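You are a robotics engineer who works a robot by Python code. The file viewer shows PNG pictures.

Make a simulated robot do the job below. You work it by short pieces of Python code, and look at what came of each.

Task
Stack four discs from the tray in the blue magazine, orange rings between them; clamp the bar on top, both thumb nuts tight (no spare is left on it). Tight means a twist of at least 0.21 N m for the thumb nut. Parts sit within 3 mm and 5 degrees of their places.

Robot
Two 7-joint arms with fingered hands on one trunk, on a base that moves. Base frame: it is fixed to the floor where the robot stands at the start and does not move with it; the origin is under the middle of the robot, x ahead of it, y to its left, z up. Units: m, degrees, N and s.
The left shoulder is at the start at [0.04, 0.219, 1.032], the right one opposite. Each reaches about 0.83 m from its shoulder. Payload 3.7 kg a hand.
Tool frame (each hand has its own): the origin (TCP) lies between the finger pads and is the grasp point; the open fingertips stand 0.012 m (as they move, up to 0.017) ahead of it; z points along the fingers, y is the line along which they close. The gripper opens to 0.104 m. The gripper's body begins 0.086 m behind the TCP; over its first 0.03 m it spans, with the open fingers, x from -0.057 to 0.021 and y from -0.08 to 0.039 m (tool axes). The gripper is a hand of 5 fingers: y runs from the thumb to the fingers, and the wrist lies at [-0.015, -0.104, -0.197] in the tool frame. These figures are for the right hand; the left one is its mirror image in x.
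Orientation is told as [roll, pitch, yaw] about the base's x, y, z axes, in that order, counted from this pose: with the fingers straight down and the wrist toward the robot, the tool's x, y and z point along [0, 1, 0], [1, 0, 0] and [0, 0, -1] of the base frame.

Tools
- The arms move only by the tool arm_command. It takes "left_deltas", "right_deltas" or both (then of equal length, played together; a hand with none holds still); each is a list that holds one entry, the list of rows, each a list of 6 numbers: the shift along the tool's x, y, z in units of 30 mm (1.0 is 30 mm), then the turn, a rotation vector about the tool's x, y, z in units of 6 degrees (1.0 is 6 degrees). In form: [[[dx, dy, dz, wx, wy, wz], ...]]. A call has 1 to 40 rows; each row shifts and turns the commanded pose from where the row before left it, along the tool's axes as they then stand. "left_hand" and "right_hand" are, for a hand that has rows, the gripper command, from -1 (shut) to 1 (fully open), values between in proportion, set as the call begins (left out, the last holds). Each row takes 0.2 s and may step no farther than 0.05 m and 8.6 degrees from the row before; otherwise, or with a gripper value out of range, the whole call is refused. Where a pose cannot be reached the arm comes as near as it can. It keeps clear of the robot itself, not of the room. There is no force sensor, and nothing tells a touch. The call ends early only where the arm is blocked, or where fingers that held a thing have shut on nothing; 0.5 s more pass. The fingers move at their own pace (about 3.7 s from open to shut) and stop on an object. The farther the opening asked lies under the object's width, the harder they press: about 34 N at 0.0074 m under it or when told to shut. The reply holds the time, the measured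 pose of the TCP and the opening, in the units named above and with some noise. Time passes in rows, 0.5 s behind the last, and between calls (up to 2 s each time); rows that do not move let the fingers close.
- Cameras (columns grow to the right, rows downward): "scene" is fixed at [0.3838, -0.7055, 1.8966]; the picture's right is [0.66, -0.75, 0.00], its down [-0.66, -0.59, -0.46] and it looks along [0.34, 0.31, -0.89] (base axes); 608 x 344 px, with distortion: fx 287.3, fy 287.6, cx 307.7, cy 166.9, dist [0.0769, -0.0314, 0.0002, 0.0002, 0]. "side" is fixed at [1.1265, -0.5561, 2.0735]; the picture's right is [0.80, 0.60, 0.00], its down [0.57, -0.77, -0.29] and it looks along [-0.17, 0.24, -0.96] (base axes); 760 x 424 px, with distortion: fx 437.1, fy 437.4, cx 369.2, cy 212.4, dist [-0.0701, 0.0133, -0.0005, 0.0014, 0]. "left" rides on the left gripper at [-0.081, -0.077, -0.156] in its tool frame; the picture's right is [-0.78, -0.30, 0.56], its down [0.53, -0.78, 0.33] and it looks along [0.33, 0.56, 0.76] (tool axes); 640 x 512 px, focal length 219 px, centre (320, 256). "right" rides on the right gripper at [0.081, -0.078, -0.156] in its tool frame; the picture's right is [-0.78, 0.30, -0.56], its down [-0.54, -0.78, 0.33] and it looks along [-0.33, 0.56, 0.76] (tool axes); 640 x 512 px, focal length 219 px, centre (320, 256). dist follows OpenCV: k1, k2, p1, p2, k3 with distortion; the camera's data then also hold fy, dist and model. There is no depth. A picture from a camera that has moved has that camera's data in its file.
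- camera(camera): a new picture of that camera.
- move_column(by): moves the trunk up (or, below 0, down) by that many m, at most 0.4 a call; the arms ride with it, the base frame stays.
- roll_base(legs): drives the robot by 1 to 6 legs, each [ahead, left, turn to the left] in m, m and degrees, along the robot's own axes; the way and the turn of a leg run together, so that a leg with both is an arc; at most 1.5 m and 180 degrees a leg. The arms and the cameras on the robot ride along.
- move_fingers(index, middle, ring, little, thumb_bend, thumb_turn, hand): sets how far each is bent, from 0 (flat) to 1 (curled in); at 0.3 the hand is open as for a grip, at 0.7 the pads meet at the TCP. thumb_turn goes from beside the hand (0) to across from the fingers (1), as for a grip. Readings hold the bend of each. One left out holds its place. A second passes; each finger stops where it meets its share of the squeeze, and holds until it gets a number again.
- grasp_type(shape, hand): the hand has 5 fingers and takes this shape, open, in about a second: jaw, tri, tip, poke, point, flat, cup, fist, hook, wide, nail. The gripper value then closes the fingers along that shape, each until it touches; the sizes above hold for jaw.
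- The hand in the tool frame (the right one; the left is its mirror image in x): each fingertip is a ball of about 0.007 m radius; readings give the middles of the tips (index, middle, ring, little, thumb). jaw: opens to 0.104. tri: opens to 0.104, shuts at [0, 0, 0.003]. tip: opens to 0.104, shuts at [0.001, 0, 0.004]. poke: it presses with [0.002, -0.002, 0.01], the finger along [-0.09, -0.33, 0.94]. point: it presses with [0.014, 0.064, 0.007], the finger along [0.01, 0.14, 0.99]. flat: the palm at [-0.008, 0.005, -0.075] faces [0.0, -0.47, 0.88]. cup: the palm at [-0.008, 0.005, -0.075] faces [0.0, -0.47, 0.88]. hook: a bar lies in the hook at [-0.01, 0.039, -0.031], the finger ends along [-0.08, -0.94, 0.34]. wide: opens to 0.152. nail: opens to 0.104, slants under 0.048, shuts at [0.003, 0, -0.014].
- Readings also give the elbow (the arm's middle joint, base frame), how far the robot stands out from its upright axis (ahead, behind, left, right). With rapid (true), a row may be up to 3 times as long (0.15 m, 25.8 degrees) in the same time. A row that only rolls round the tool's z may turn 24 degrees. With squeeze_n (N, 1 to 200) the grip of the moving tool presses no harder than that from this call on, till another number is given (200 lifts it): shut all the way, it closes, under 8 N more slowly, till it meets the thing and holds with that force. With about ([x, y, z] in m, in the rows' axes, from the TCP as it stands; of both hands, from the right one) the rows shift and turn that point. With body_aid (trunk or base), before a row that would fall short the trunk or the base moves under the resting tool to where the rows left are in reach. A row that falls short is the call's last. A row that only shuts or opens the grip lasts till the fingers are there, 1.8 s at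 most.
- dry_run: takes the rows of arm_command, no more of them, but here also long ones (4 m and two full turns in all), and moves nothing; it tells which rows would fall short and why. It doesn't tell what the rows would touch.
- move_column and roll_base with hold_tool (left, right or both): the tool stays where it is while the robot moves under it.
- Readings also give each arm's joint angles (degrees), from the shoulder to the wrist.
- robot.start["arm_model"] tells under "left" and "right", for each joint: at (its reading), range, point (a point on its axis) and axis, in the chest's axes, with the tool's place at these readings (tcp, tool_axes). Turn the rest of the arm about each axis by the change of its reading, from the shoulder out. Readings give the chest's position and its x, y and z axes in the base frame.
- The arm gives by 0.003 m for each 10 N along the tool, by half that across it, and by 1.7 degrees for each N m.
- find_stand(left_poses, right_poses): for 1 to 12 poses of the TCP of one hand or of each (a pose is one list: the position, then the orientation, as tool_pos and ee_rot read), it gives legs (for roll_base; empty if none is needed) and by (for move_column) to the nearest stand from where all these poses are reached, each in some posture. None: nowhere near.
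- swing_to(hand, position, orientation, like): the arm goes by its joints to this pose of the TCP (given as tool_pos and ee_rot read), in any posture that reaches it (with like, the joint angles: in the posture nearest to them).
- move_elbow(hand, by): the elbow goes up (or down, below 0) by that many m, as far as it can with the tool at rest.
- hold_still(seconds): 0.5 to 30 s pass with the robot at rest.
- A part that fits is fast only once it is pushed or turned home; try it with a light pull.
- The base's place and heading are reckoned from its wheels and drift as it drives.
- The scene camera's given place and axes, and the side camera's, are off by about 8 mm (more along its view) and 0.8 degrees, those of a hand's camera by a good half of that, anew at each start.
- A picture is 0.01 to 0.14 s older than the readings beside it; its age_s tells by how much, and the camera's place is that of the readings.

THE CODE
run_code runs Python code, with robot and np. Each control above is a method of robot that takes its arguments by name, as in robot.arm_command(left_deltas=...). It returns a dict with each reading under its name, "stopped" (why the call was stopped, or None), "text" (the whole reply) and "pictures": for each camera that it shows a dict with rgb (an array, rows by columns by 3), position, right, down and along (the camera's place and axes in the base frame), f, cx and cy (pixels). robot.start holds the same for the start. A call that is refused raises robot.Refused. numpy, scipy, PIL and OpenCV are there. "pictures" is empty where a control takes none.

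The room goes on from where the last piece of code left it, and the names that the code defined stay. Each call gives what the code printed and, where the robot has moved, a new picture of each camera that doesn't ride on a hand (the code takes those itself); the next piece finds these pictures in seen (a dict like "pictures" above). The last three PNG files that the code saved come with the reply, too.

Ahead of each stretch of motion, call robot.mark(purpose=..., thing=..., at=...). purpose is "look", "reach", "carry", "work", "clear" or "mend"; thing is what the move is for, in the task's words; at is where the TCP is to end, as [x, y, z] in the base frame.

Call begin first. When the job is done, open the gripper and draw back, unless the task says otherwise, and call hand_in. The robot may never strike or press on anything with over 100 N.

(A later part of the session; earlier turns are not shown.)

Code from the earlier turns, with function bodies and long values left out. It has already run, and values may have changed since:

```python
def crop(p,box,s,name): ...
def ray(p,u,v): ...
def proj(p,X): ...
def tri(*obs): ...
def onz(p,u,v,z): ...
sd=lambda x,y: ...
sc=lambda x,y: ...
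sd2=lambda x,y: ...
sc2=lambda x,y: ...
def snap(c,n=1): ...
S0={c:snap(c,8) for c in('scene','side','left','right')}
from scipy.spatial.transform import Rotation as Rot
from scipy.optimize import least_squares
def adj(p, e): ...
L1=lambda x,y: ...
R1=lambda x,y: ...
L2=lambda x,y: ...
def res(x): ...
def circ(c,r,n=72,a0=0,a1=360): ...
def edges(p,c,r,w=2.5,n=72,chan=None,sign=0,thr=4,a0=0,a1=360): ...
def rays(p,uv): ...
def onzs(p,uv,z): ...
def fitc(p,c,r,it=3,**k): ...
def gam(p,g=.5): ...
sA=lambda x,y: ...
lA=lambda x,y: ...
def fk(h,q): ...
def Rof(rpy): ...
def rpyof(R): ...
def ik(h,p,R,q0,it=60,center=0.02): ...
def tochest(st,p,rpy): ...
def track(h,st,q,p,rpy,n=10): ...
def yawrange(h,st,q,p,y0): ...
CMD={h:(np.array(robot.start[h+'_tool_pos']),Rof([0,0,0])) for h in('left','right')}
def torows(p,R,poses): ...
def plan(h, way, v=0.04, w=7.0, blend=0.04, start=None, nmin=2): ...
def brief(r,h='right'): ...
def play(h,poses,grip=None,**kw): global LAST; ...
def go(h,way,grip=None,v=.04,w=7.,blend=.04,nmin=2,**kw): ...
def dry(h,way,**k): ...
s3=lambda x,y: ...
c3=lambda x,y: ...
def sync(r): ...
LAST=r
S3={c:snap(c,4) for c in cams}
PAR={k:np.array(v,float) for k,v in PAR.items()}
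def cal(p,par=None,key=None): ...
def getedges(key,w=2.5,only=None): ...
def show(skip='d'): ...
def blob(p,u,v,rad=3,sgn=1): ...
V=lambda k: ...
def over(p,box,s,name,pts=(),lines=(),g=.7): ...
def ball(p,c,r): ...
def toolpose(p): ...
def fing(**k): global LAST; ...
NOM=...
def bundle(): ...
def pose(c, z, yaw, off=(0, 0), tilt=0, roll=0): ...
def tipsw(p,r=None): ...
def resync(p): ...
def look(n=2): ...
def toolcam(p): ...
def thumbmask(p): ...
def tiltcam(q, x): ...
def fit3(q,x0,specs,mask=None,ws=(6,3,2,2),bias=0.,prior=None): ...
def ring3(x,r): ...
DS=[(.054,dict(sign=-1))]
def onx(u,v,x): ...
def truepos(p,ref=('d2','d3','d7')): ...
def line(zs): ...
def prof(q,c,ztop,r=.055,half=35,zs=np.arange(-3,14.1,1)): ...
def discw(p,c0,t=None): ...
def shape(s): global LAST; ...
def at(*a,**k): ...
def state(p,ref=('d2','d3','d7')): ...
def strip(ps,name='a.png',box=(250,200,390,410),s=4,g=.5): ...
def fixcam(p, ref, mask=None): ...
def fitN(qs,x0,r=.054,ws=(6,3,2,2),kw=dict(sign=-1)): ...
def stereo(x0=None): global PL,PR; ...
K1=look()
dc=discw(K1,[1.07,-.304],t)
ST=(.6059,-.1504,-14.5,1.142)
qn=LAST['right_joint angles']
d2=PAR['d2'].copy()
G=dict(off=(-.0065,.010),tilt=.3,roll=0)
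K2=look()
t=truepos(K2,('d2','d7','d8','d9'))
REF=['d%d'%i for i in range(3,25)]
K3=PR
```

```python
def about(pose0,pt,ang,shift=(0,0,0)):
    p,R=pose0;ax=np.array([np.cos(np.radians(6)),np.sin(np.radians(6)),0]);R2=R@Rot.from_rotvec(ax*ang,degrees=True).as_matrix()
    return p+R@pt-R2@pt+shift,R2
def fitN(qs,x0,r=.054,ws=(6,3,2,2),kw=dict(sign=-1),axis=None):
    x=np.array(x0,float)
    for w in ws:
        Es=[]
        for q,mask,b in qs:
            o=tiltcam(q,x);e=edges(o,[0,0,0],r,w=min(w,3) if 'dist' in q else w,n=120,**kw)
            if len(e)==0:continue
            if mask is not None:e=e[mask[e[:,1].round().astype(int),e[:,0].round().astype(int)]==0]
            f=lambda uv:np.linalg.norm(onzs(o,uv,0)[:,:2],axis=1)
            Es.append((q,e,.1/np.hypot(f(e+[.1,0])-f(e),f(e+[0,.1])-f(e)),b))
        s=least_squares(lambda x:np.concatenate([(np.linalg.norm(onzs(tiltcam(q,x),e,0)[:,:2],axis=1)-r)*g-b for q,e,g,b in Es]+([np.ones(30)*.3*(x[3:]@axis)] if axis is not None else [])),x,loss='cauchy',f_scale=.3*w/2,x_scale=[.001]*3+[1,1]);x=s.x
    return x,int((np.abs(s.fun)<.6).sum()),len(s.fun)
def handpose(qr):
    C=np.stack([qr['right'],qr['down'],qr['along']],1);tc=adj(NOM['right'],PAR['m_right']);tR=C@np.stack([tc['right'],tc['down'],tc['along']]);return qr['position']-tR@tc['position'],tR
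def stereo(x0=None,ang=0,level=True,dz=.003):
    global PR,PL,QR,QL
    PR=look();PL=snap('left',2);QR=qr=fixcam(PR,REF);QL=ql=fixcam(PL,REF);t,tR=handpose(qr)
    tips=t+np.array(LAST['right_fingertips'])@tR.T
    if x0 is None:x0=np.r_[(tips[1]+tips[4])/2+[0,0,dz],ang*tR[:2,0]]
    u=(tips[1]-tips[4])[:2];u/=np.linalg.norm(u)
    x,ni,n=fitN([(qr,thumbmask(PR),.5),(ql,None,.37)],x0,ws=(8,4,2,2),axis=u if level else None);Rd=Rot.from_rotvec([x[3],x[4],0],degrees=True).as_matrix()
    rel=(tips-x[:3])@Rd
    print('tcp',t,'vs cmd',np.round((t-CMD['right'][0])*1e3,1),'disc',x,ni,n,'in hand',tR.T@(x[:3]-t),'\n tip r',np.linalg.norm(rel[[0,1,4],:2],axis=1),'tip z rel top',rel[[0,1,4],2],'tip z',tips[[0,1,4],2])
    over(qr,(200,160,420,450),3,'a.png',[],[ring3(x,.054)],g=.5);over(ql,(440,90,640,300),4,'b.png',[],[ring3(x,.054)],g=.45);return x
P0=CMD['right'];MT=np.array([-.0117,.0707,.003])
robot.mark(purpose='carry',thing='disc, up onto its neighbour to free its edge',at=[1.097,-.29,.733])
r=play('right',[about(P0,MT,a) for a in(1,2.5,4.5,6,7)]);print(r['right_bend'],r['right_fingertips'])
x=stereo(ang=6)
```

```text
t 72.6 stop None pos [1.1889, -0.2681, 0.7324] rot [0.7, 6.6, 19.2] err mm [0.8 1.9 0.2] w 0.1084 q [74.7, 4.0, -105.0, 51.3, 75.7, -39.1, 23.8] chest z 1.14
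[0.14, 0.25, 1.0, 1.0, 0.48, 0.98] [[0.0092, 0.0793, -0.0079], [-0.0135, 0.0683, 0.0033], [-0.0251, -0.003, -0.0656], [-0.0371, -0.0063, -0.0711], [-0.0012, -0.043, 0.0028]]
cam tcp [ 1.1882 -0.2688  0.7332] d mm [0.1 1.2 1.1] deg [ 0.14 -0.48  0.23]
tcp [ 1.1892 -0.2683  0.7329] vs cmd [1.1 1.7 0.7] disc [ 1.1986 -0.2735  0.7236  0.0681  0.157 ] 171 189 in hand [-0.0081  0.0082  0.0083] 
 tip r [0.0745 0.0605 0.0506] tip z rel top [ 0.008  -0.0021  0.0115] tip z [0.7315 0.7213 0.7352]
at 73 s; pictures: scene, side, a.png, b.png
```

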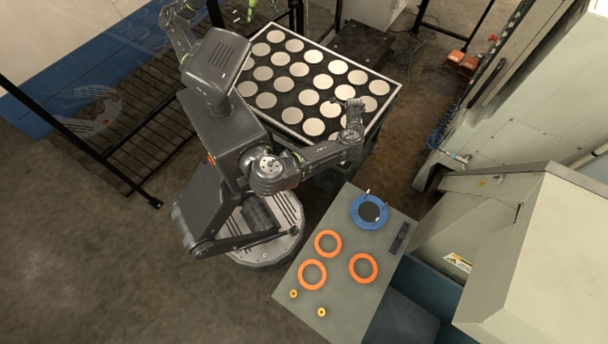

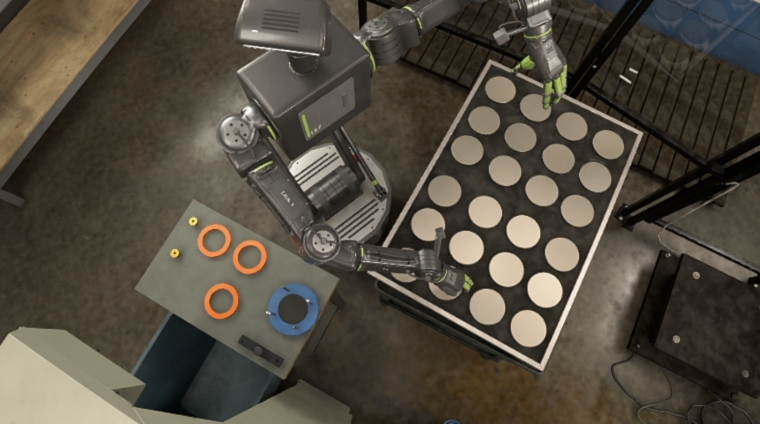

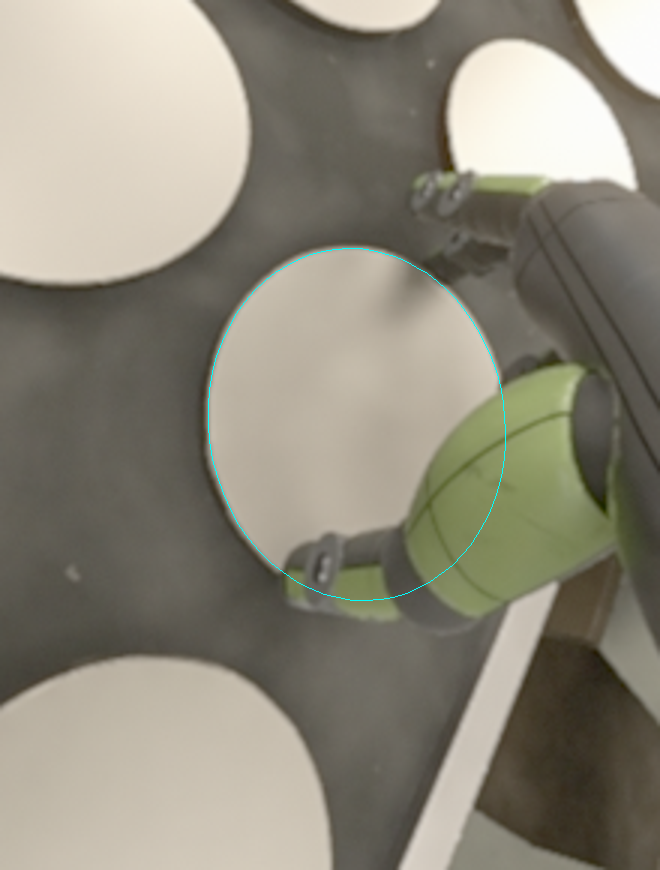

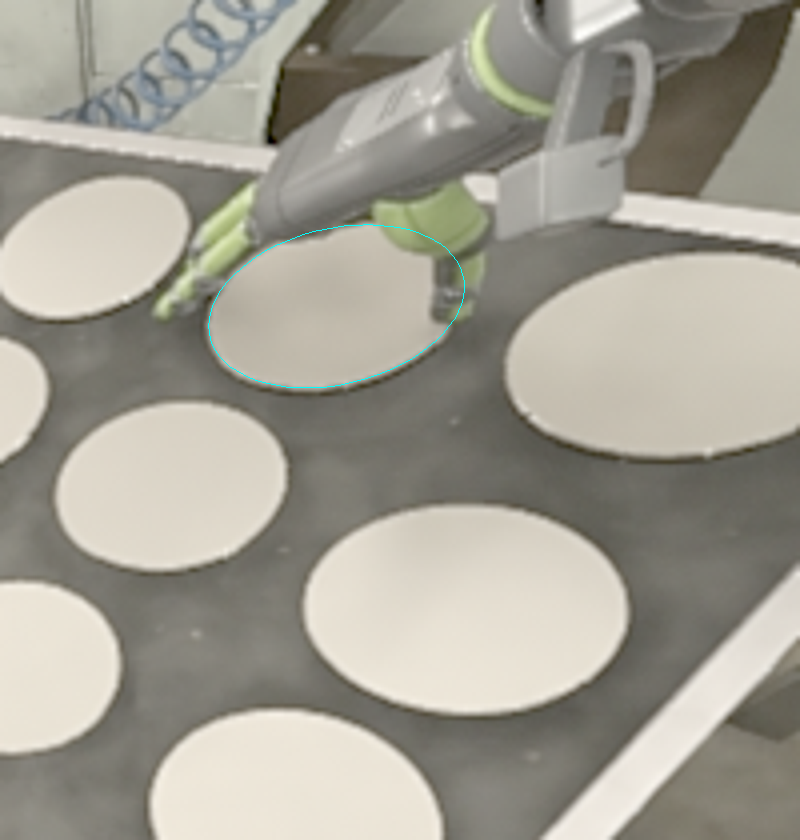

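```python
robot.mark(purpose='mend',thing='disc, gripped anew for tipping',at=[1.2,-.27,.723])
r=fing(index=.285,middle=.29,thumb_bend=.18,thumb_turn=.97)
x=stereo(np.r_[d2,.7236,0,0])
```

```text
t 73.8 stop None pos [1.188, -0.2685, 0.7323] rot [0.7, 7.0, 19.1] err mm [-0.1  1.5  0.1] w 0.1208 q [74.7, 3.9, -105.1, 51.2, 75.9, -39.3, 23.8] chest z 1.14
 bend [0.25, 0.24, 1.0, 1.0, 0.22, 0.94] tips [[0.0066, 0.0672, -0.0003], [-0.0078, 0.0698, 0.0011], [-0.0251, -0.003, -0.0656], [-0.0371, -0.0063, -0.0711], [0.0058, -0.069, -0.0018]]
cam tcp [ 1.1882 -0.2679  0.7327] d mm [0.1 2.1 0.5] deg [ 0.13 -0.21  0.11]
tcp [ 1.1878 -0.2682  0.732 ] vs cmd [-0.3  1.8 -0.2] disc [ 1.1987 -0.2735  0.7232  0.1674 -0.0061] 157 192 in hand [-0.0086  0.0096  0.0076] 
 tip r [0.0601 0.0606 0.0781] tip z rel top [ 0.0008 -0.0011  0.0192] tip z [0.7241 0.7222 0.7424]
at 74 s; pictures: scene, side, a.png, b.png
```

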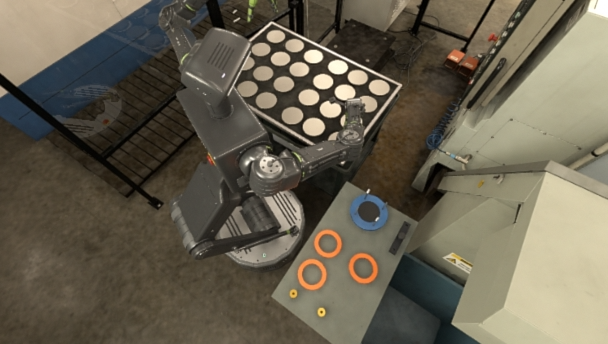

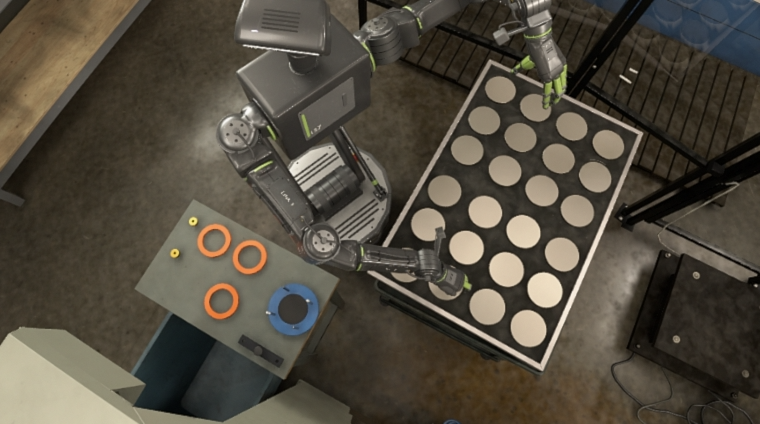

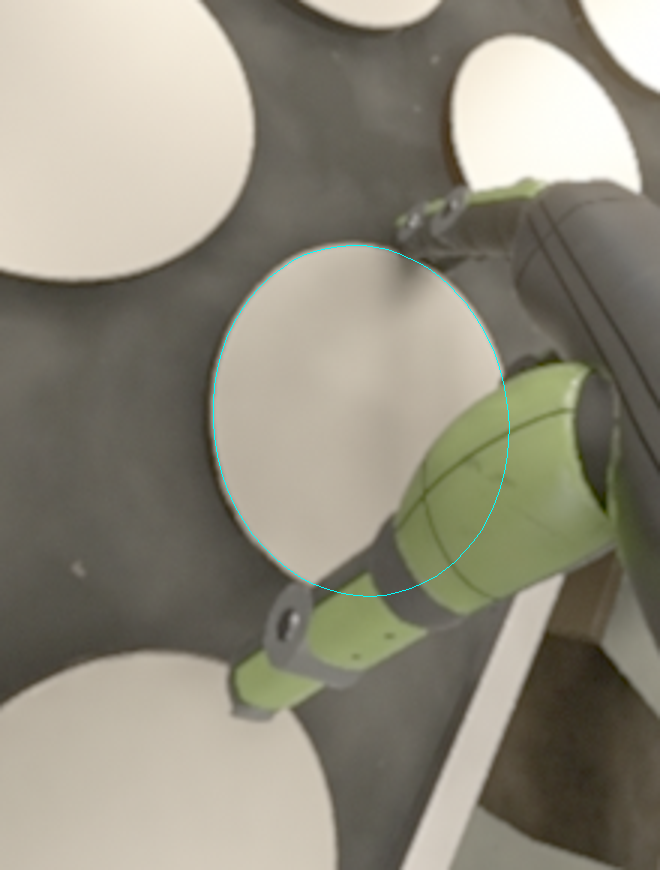

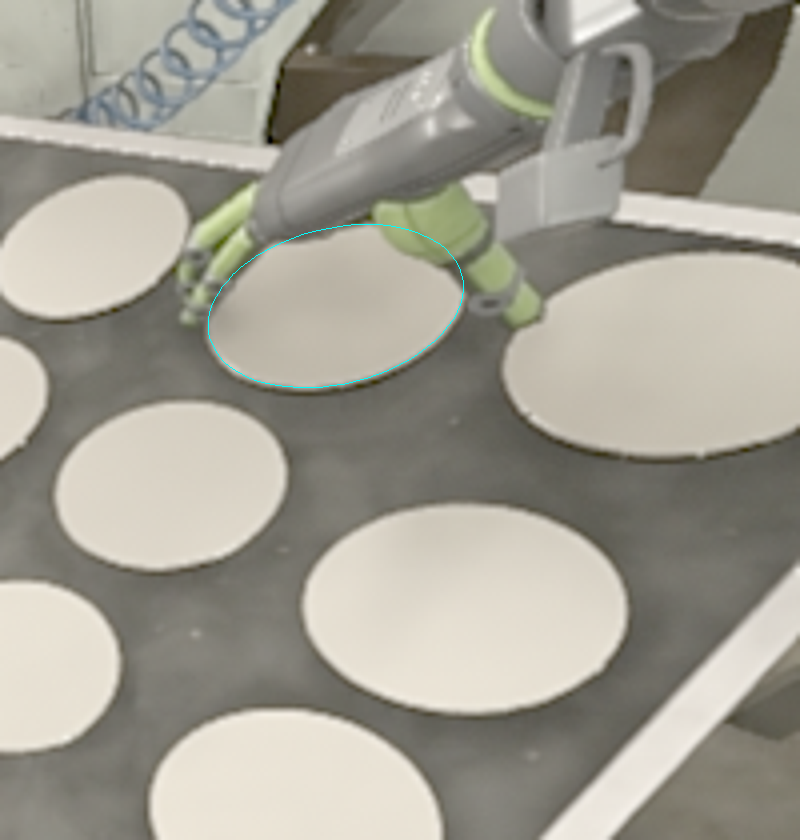

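```python
r=fing(thumb_bend=.235)
G=dict(off=(-.001,-.001),tilt=-.3,roll=-5)
r=go('right',[pose(d2+[.001,-.0015],.7232,13,**G)],v=.005,w=3,squeeze_n=200);print(r['right_bend'],r['right_fingertips'])
x=stereo(np.r_[d2,.7236,0,0]);K4=PR
r=fing(thumb_bend=.7)
x=stereo(np.r_[d2,.7236,0,0]);K5=PR
strip([K4,K5],'c.png',box=(240,190,400,410))
```

```text
t 74.7 stop None pos [1.1884, -0.2683, 0.7325] rot [0.7, 6.9, 19.1] err mm [0.3 1.7 0.3] w 0.1168 q [74.7, 3.9, -105.1, 51.2, 75.8, -39.2, 23.8] chest z 1.14
 bend [0.25, 0.24, 1.0, 1.0, 0.23, 0.95] tips [[0.007, 0.0663, 0.0008], [-0.0064, 0.0706, 0.0007], [-0.0251, -0.003, -0.0656], [-0.0371, -0.0063, -0.0711], [0.0048, -0.0665, -0.0009]]
t 76.5 stop None pos [1.1997, -0.2732, 0.7234] rot [-5.2, -0.5, 13.1] err mm [-0.8  0.2  0.2] w 0.1106 q [75.1, 3.5, -111.9, 55.9, 53.4, -36.0, 51.0] chest z 1.1417
[0.31, 0.24, 1.0, 1.0, 0.23, 0.95] [[0.0071, 0.0589, 0.002], [-0.0072, 0.0694, 0.0003], [-0.0251, -0.003, -0.0656], [-0.0371, -0.0063, -0.0711], [0.0048, -0.0665, -0.0009]]
cam tcp [ 1.1997 -0.2727  0.7231] d mm [-0.8  0.7 -0.1] deg [-0.12 -0.23  0.11]
tcp [ 1.2001 -0.2729  0.7225] vs cmd [-0.4  0.5 -0.7] disc [ 1.1981 -0.2733  0.7243 -0.0666  0.515 ] 163 178 in hand [-0.0001 -0.002  -0.0018] 
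 tip r [0.0614 0.0718 0.0646] tip z rel top [-0.0034 -0.0002 -0.0024] tip z [0.7203 0.7234 0.7224]
t 77.8 stop None pos [1.199, -0.2745, 0.7279] rot [-5.3, -1.4, 13.0] err mm [-1.5 -1.1  4.7] w 0.0733 q [75.4, 4.0, -111.8, 56.9, 52.0, -35.9, 52.3] chest z 1.1424
 bend [0.26, 0.24, 1.0, 1.0, 0.7, 1.0] tips [[0.0076, 0.0655, 0.0005], [-0.006, 0.0701, -0.001], [-0.0251, -0.003, -0.0656], [-0.0371, -0.0063, -0.0711], [-0.0028, -0.0234, 0.0046]]
cam tcp [ 1.1995 -0.2747  0.7279] d mm [-1.  -1.3  4.7] deg [-0.07 -1.17  0.01]
tcp [ 1.1996 -0.2753  0.7272] vs cmd [-0.9 -1.9  4. ] disc [ 1.2047 -0.2737  0.7218 -1.2961  6.4892] 57 78 in hand [0.0009 0.0053 0.0055] 
 tip r [0.0595 0.0635 0.0288] tip z rel top [ 0.0127  0.0161 -0.0028] tip z [0.7277 0.7305 0.7223]
at 78 s; pictures: scene, side, a.png, b.png, c.png
```

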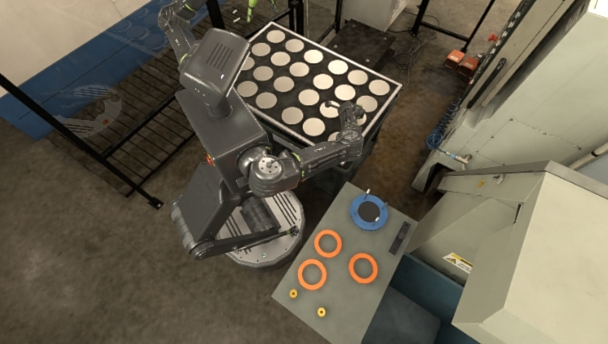

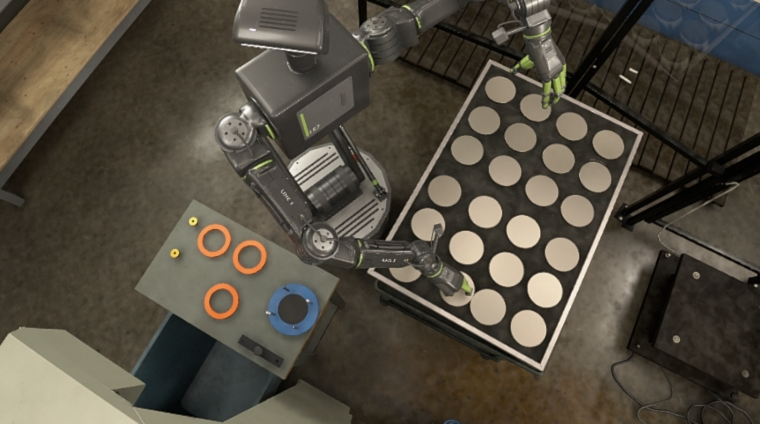

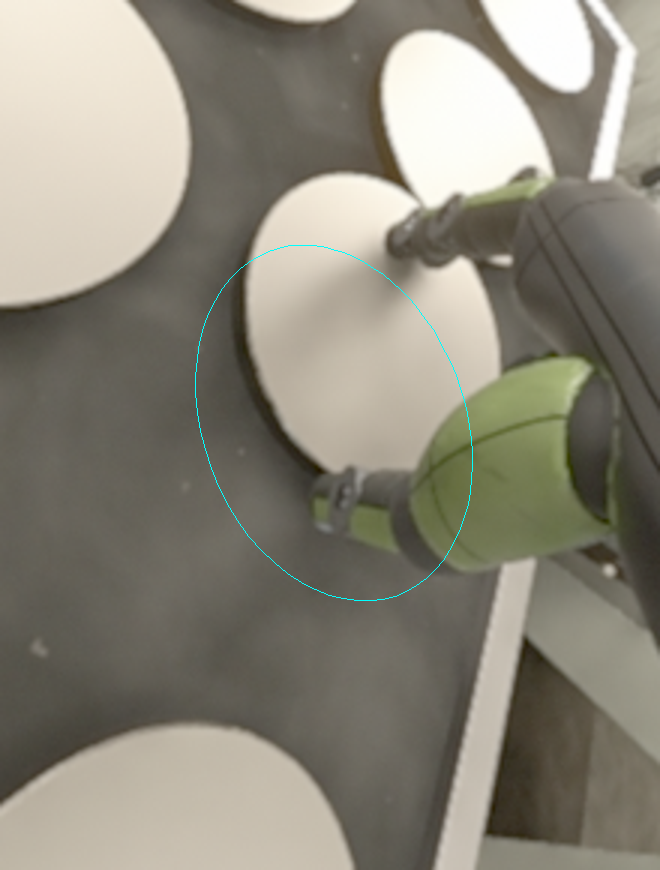

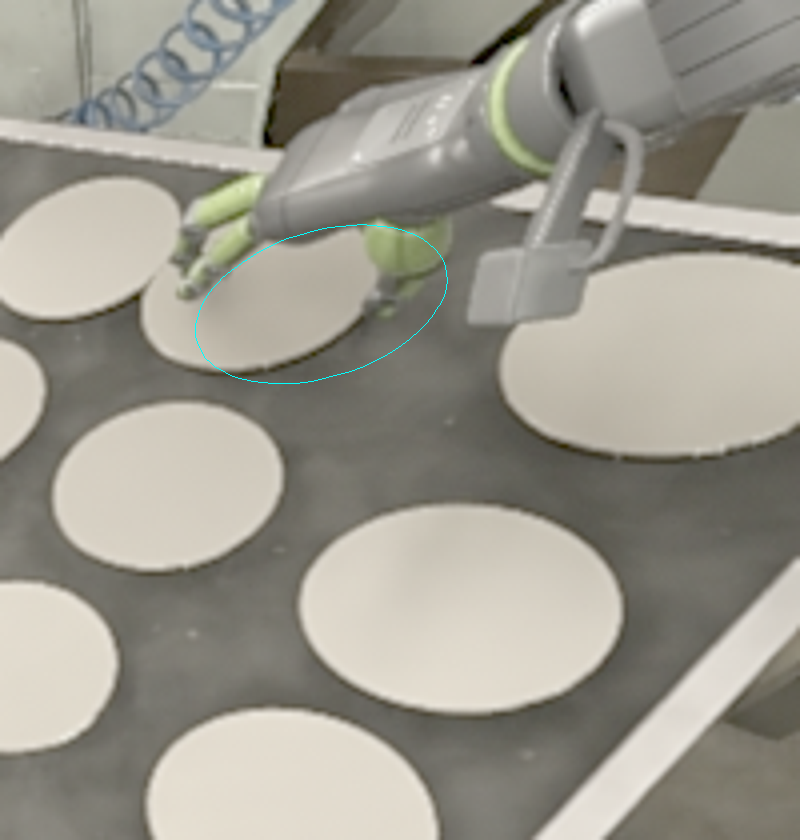

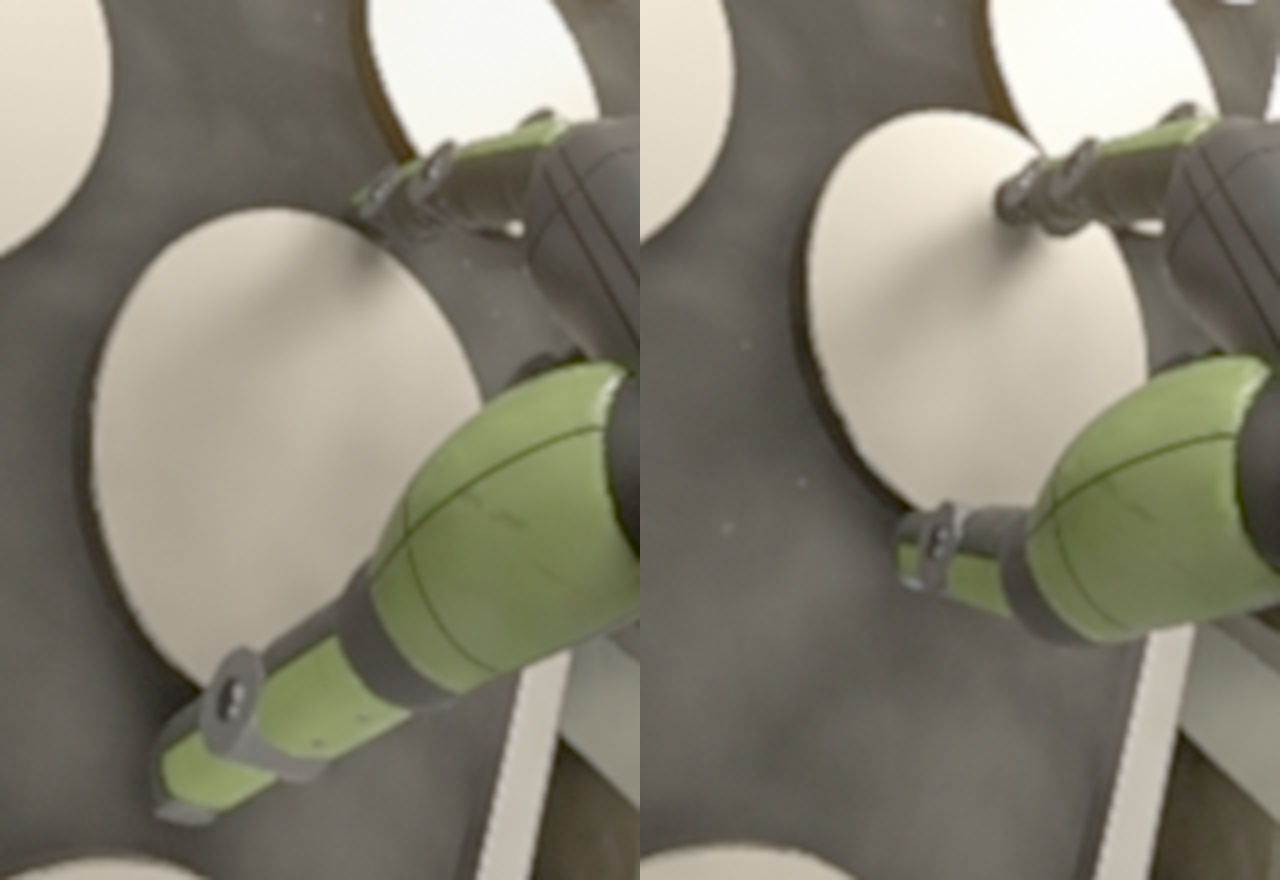

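```python
REF=['d%d'%i for i in range(3,25) if i!=8]
x=stereo(np.r_[1.236,-.268,.727,0,3])
print(fit3(QL,np.r_[PAR['d8'],PAR['zd'],0,0],DS,None,bias=.37,prior=np.array([1,1,.0001,.01,.01])),PAR['d8'])
over(QR,(260,190,400,360),7,'a.png',[],[ring3(x,.054)],g=.45);over(QL,(460,115,570,195),10,'b.png',g=.45)
crop(gam(snap('side',3),.6),(410,250,510,325),10,'c.png')
```

```text
cam tcp [ 1.1995 -0.2747  0.7279] d mm [-1.  -1.3  4.7] deg [-0.07 -1.17  0.01]
tcp [ 1.1996 -0.2753  0.7274] vs cmd [-0.9 -1.9  4.2] disc [ 1.2356 -0.269   0.7239  0.1228 -0.1027] 162 188 in hand [-0.0016  0.0364  0.0046] 
 tip r [0.0305 0.0337 0.0598] tip z rel top [ 0.0038  0.0067 -0.0012] tip z [0.7278 0.7306 0.7225]
(array([ 1.3433, -0.259 ,  0.724 ,  0.0007,  0.0009]), 120, 125, 0.07) [ 1.3415 -0.2594]
at 78 s; pictures: a.png, b.png, c.png
```

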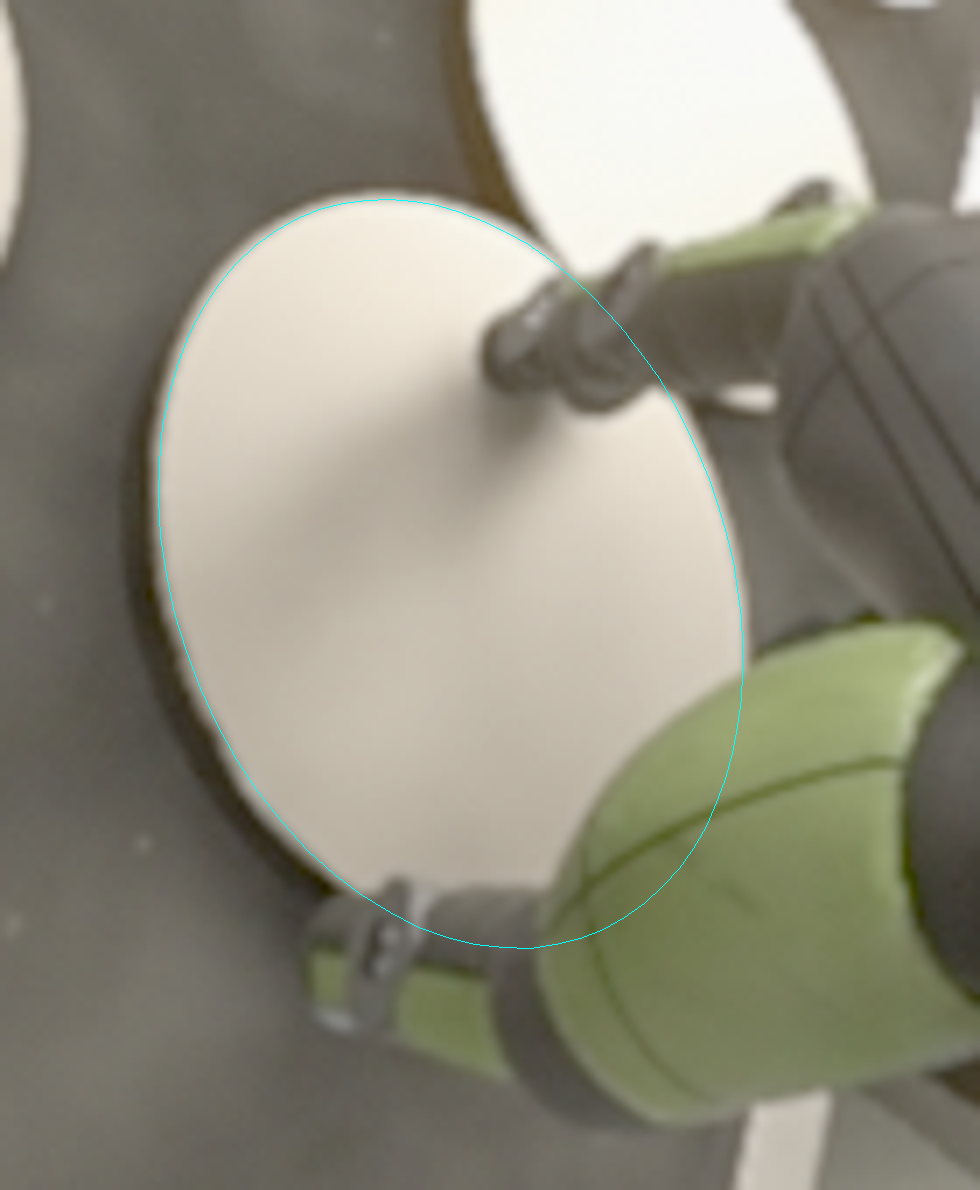

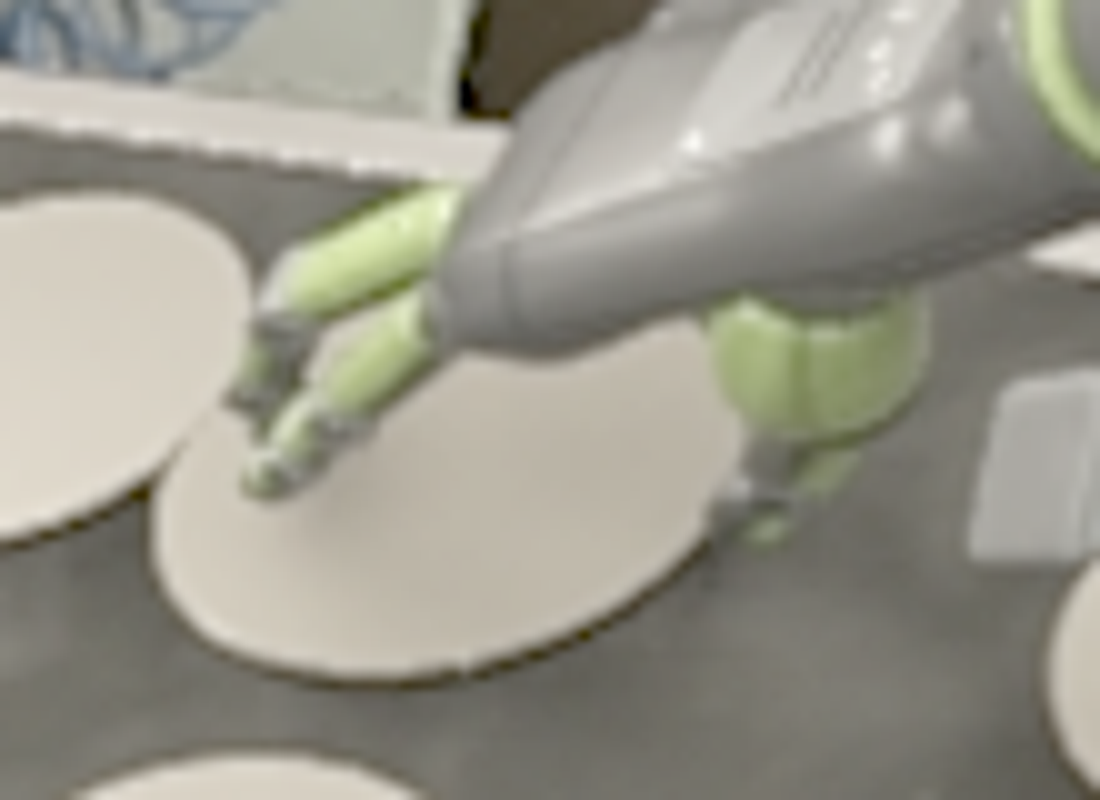

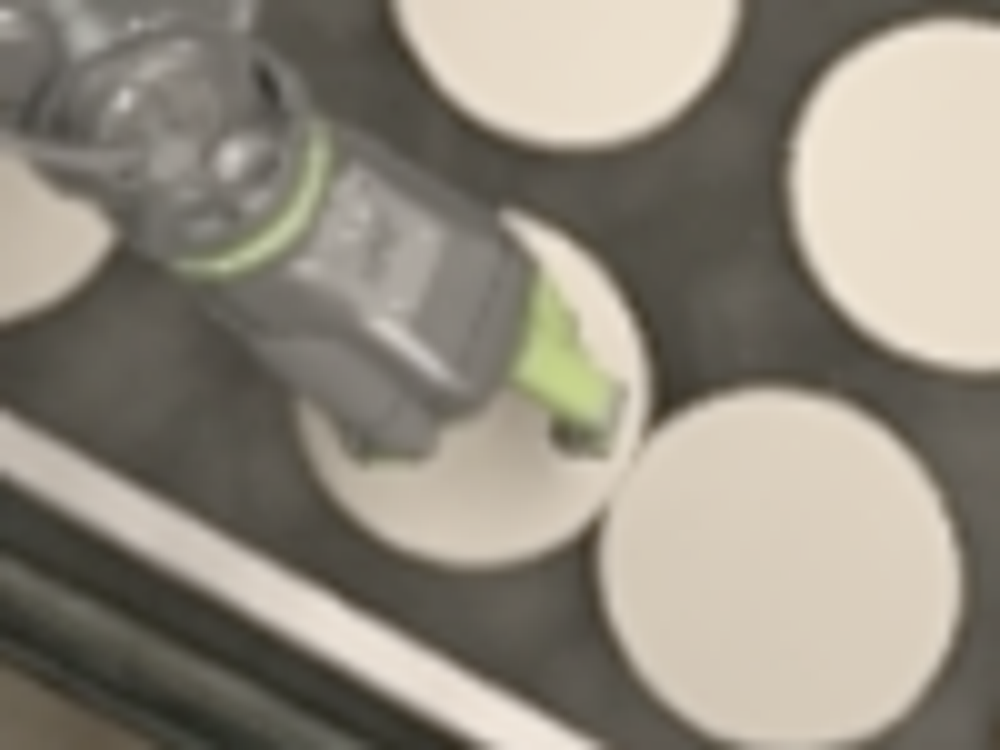

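```python
def intool(q,t,tR,u,v,x):
    o,d=ray(q,u,v);o=tR.T@(o-t);d=tR.T@d;return o+d*(x-o[0])/d[0]
t,tR=handpose(QR);cv=lambda a,b:(460+a/10-.5,115+b/10-.5)
print('now mid pip',intool(QL,t,tR,*cv(283,335),.006),'dip',intool(QL,t,tR,*cv(248,400),.002),'thumb hub',intool(QL,t,tR,*cv(760,502),.007))
print('thumb hub own cam',onx((260+385/7-220)*5,(190+945/7-200)*5,.006),'nail',onx((260+335/7-220)*5,(190+1022/7-200)*5,-.003))
crop(gam(S3['left'],.5),(245,215,325,285),14,'a.png');crop(gam(S0['left'],.55),(245,215,325,285),14,'b.png')
crop(gam(S0['scene'],.6),(150,115,215,180),15,'c.png')
```

```text
now mid pip [ 0.006   0.0646 -0.0545] dip [ 0.002   0.074  -0.0215] thumb hub [ 0.007  -0.0274 -0.0176]
thumb hub own cam [ 0.006  -0.0277 -0.015 ] nail [-0.003  -0.0311  0.0074]
at 78 s; pictures: a.png, b.png, c.png
```

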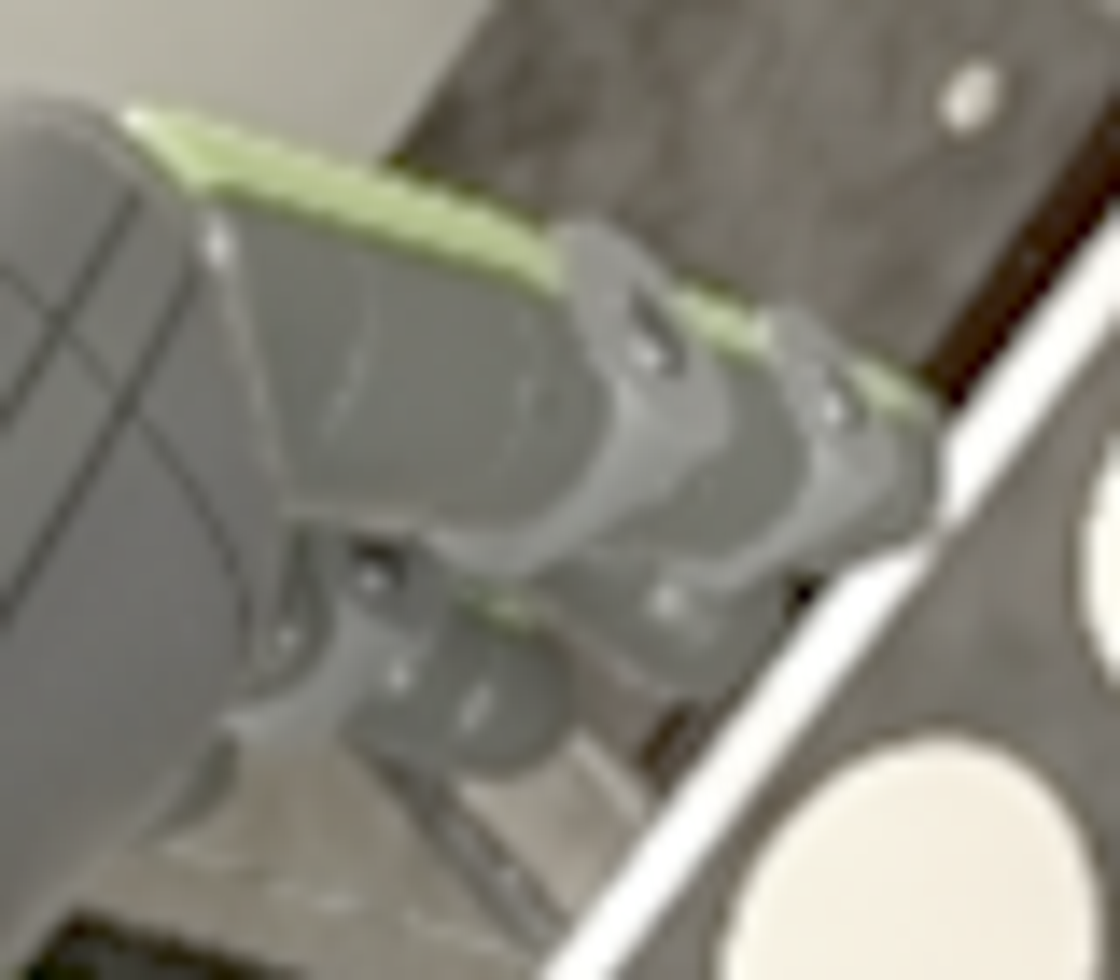

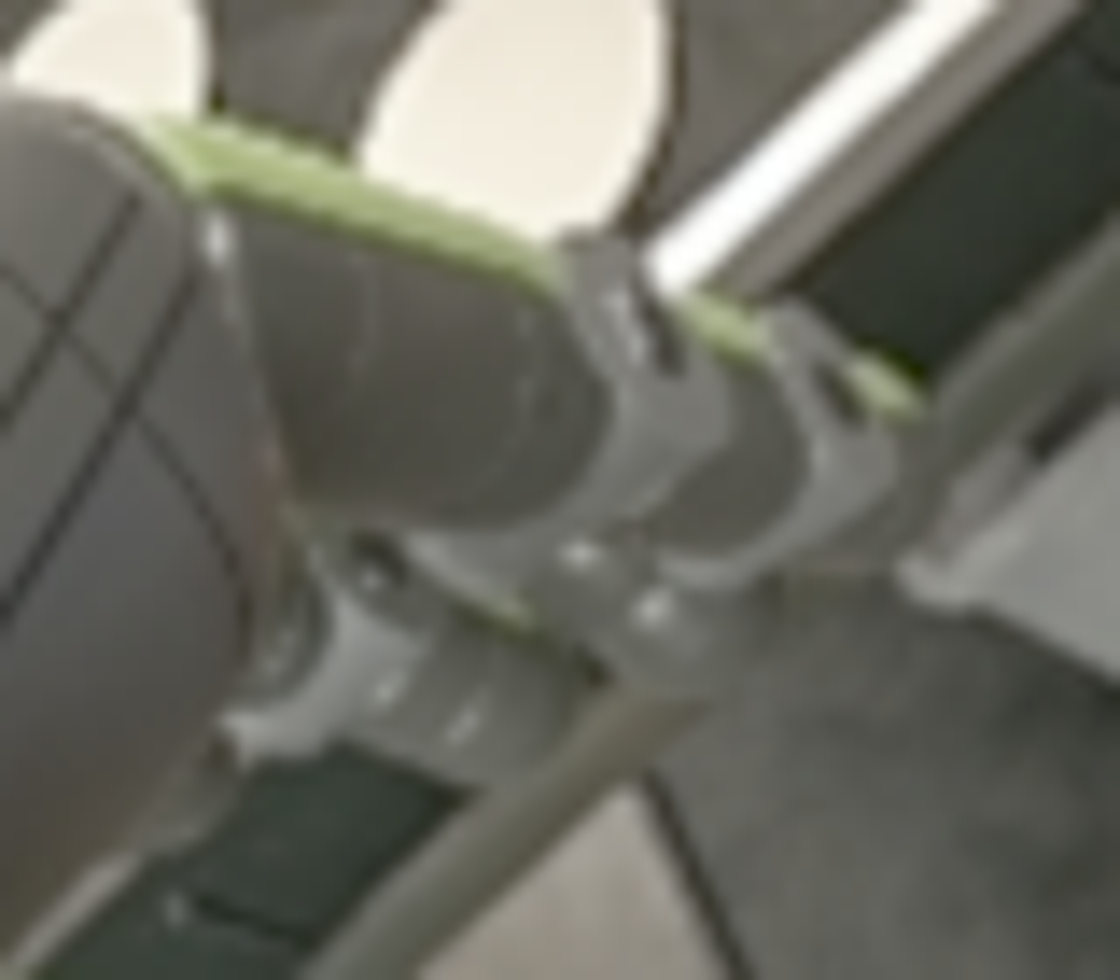

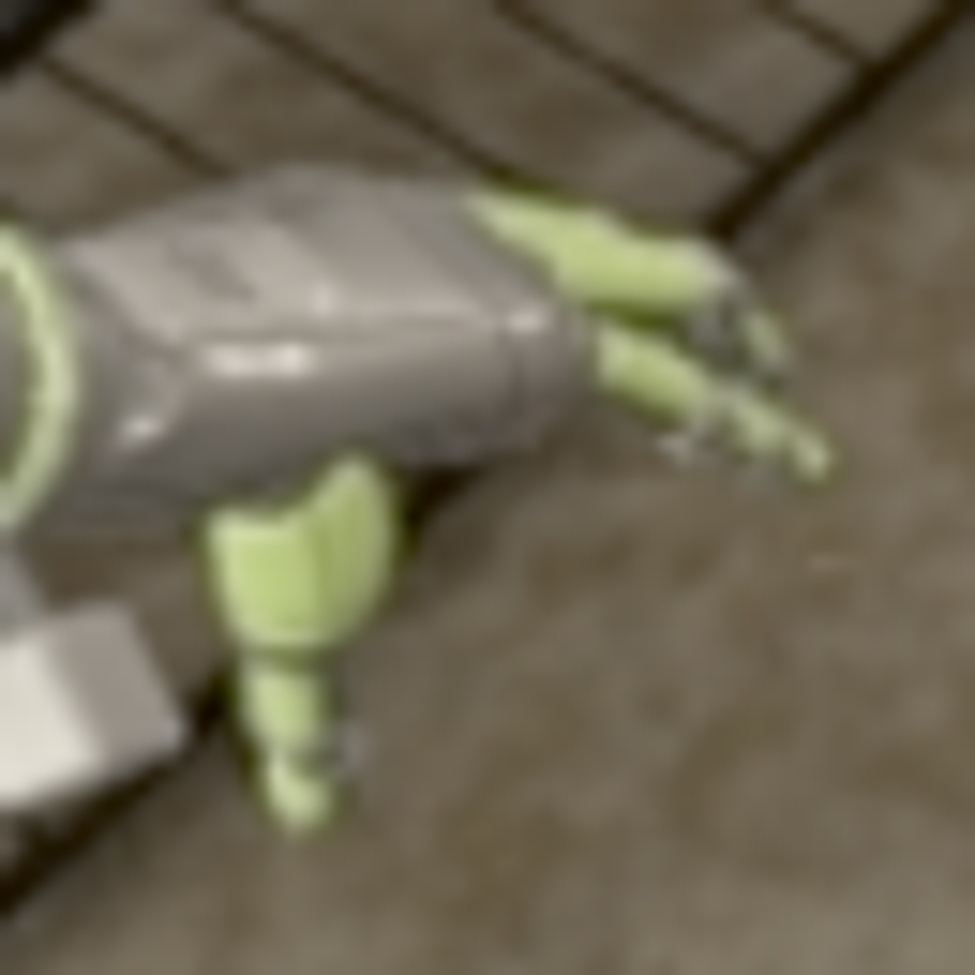

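```python
d2=x[:2].copy();PAR['d8']=np.array([1.3433,-.259])
robot.mark(purpose='mend',thing='disc, fingers reshaped to a half hook',at=[1.22,-.272,.76])
r=fing(index=0,middle=0,thumb_bend=.3)
r=go('right',[np.r_[CMD['right'][0]+[0,0,.025],-3,-.3,13],pose(d2,.76,13,(-.001,.012),0,0)],v=.015,blend=.015);print(r['right_bend'],r['right_fingertips'])
r=shape('hook')
r=fing(ring=1,little=1,thumb_bend=.3,thumb_turn=.97)
K6=look();K6l=snap('left',2)
strip([K6],box=(240,170,420,410));over(cal(K6l),(440,80,600,200),8,'b.png',g=.45)
```

```text
t 79.1 stop None pos [1.1992, -0.2728, 0.7233] rot [-5.2, -0.3, 12.9] err mm [-1.3  0.6  0.1] w 0.1393 q [75.2, 3.4, -111.8, 55.8, 53.8, -36.3, 50.7] chest z 1.1422
 bend [0.0, 0.01, 1.0, 1.0, 0.34, 0.97] tips [[0.0124, 0.0958, -0.0246], [-0.0099, 0.105, -0.017], [-0.0251, -0.003, -0.0656], [-0.0371, -0.0063, -0.0711], [-0.0013, -0.0557, 0.0032]]
t 80.7 stop None pos [1.2235, -0.2703, 0.7599] rot [-0.4, -0.1, 13.0] err mm [-0.2  0.4 -0.1] w 0.1442 q [77.0, 2.9, -106.7, 50.7, 67.1, -35.6, 37.2] chest z 1.1422
[0.0, 0.0, 1.0, 1.0, 0.3, 0.96] [[0.0124, 0.0958, -0.0246], [-0.0113, 0.1055, -0.0183], [-0.0251, -0.003, -0.0656], [-0.0371, -0.0063, -0.0711], [0.0039, -0.0612, 0.0013]]
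t 82.3 stop None pos [1.2222, -0.2692, 0.7586] rot [0.0, 0.1, 13.0] err mm [-1.5  1.5 -1.4] w 0.0397 q [76.9, 3.0, -106.4, 50.5, 68.0, -35.8, 36.5] chest z 1.1422
 bend [0.56, 0.48, 0.54, 0.64, 0.35, 0.14] tips [[0.0081, 0.035, -0.0147], [-0.011, 0.0403, -0.0081], [-0.0295, 0.0344, -0.0138], [-0.0481, 0.0236, -0.0288], [0.0487, 0.0492, -0.0425]]
t 83.6 stop None pos [1.2222, -0.2691, 0.7586] rot [0.0, 0.1, 13.0] err mm [-1.5  1.6 -1.4] w 0.0892 q [76.9, 3.0, -106.4, 50.5, 68.0, -35.7, 36.4] chest z 1.1422
 bend [0.59, 0.52, 0.86, 0.88, 0.34, 0.58] tips [[0.0082, 0.033, -0.0158], [-0.0098, 0.0375, -0.0106], [-0.0247, -0.0061, -0.0377], [-0.0419, -0.0057, -0.0505], [0.0604, -0.0572, -0.0129]]
cam tcp [ 1.2211 -0.2696  0.7602] d mm [-2.6  1.1  0.2] deg [-0.17  0.13  0.03]
at 84 s; pictures: scene, side, a.png, b.png
```

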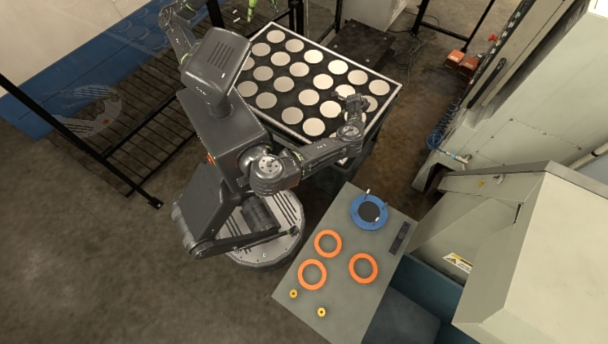

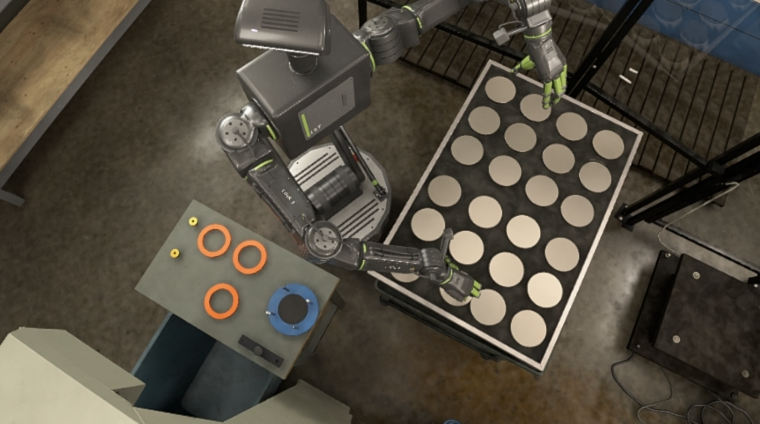

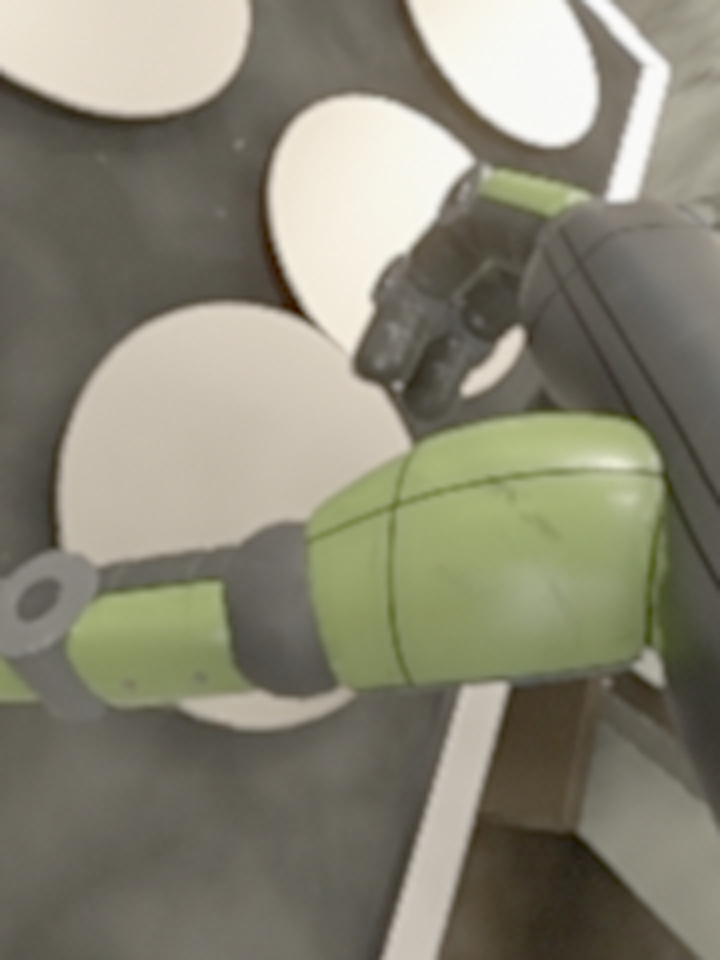

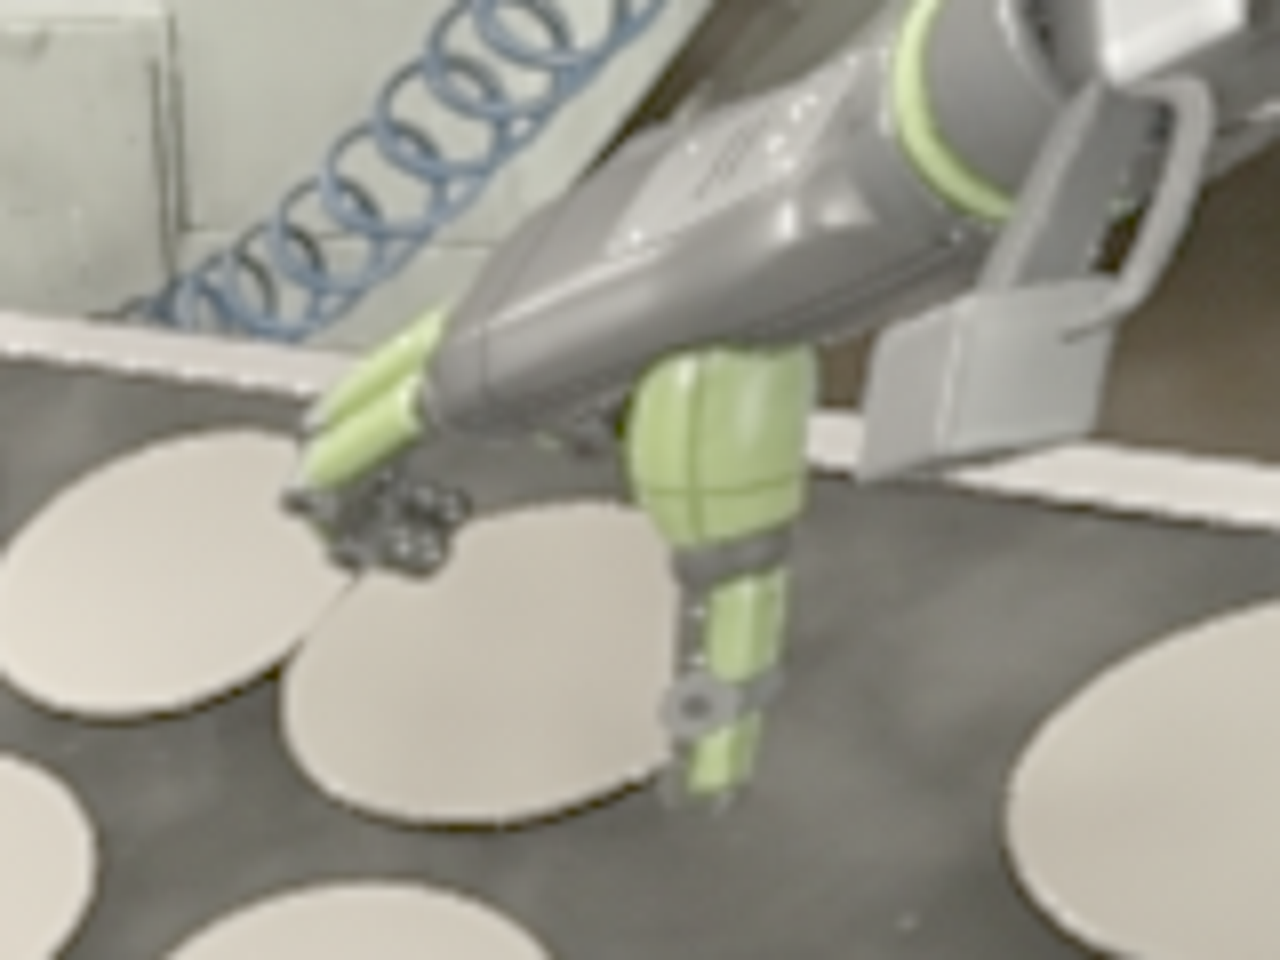

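```python
r=fing(index=.25,middle=.25)
K7=look();K7l=snap('left',3)
strip([K7],box=(240,170,420,410));over(cal(K7l),(450,100,560,190),12,'b.png',g=.45)
```

```text
t 84.9 stop None pos [1.2222, -0.2691, 0.7586] rot [0.0, 0.1, 13.0] err mm [-1.5  1.6 -1.4] w 0.0746 q [76.9, 3.0, -106.4, 50.5, 68.0, -35.8, 36.4] chest z 1.1422
 bend [0.56, 0.31, 1.0, 1.0, 0.35, 0.95] tips [[0.0057, 0.0292, -0.003], [-0.0106, 0.0578, 0.0023], [-0.0251, -0.0091, -0.0619], [-0.0404, -0.0102, -0.0666], [0.0047, -0.0591, 0.0009]]
cam tcp [ 1.221  -0.2697  0.7601] d mm [-2.6  1.   0.1] deg [-0.17  0.15  0.02]
at 85 s; pictures: scene, side, a.png, b.png
```

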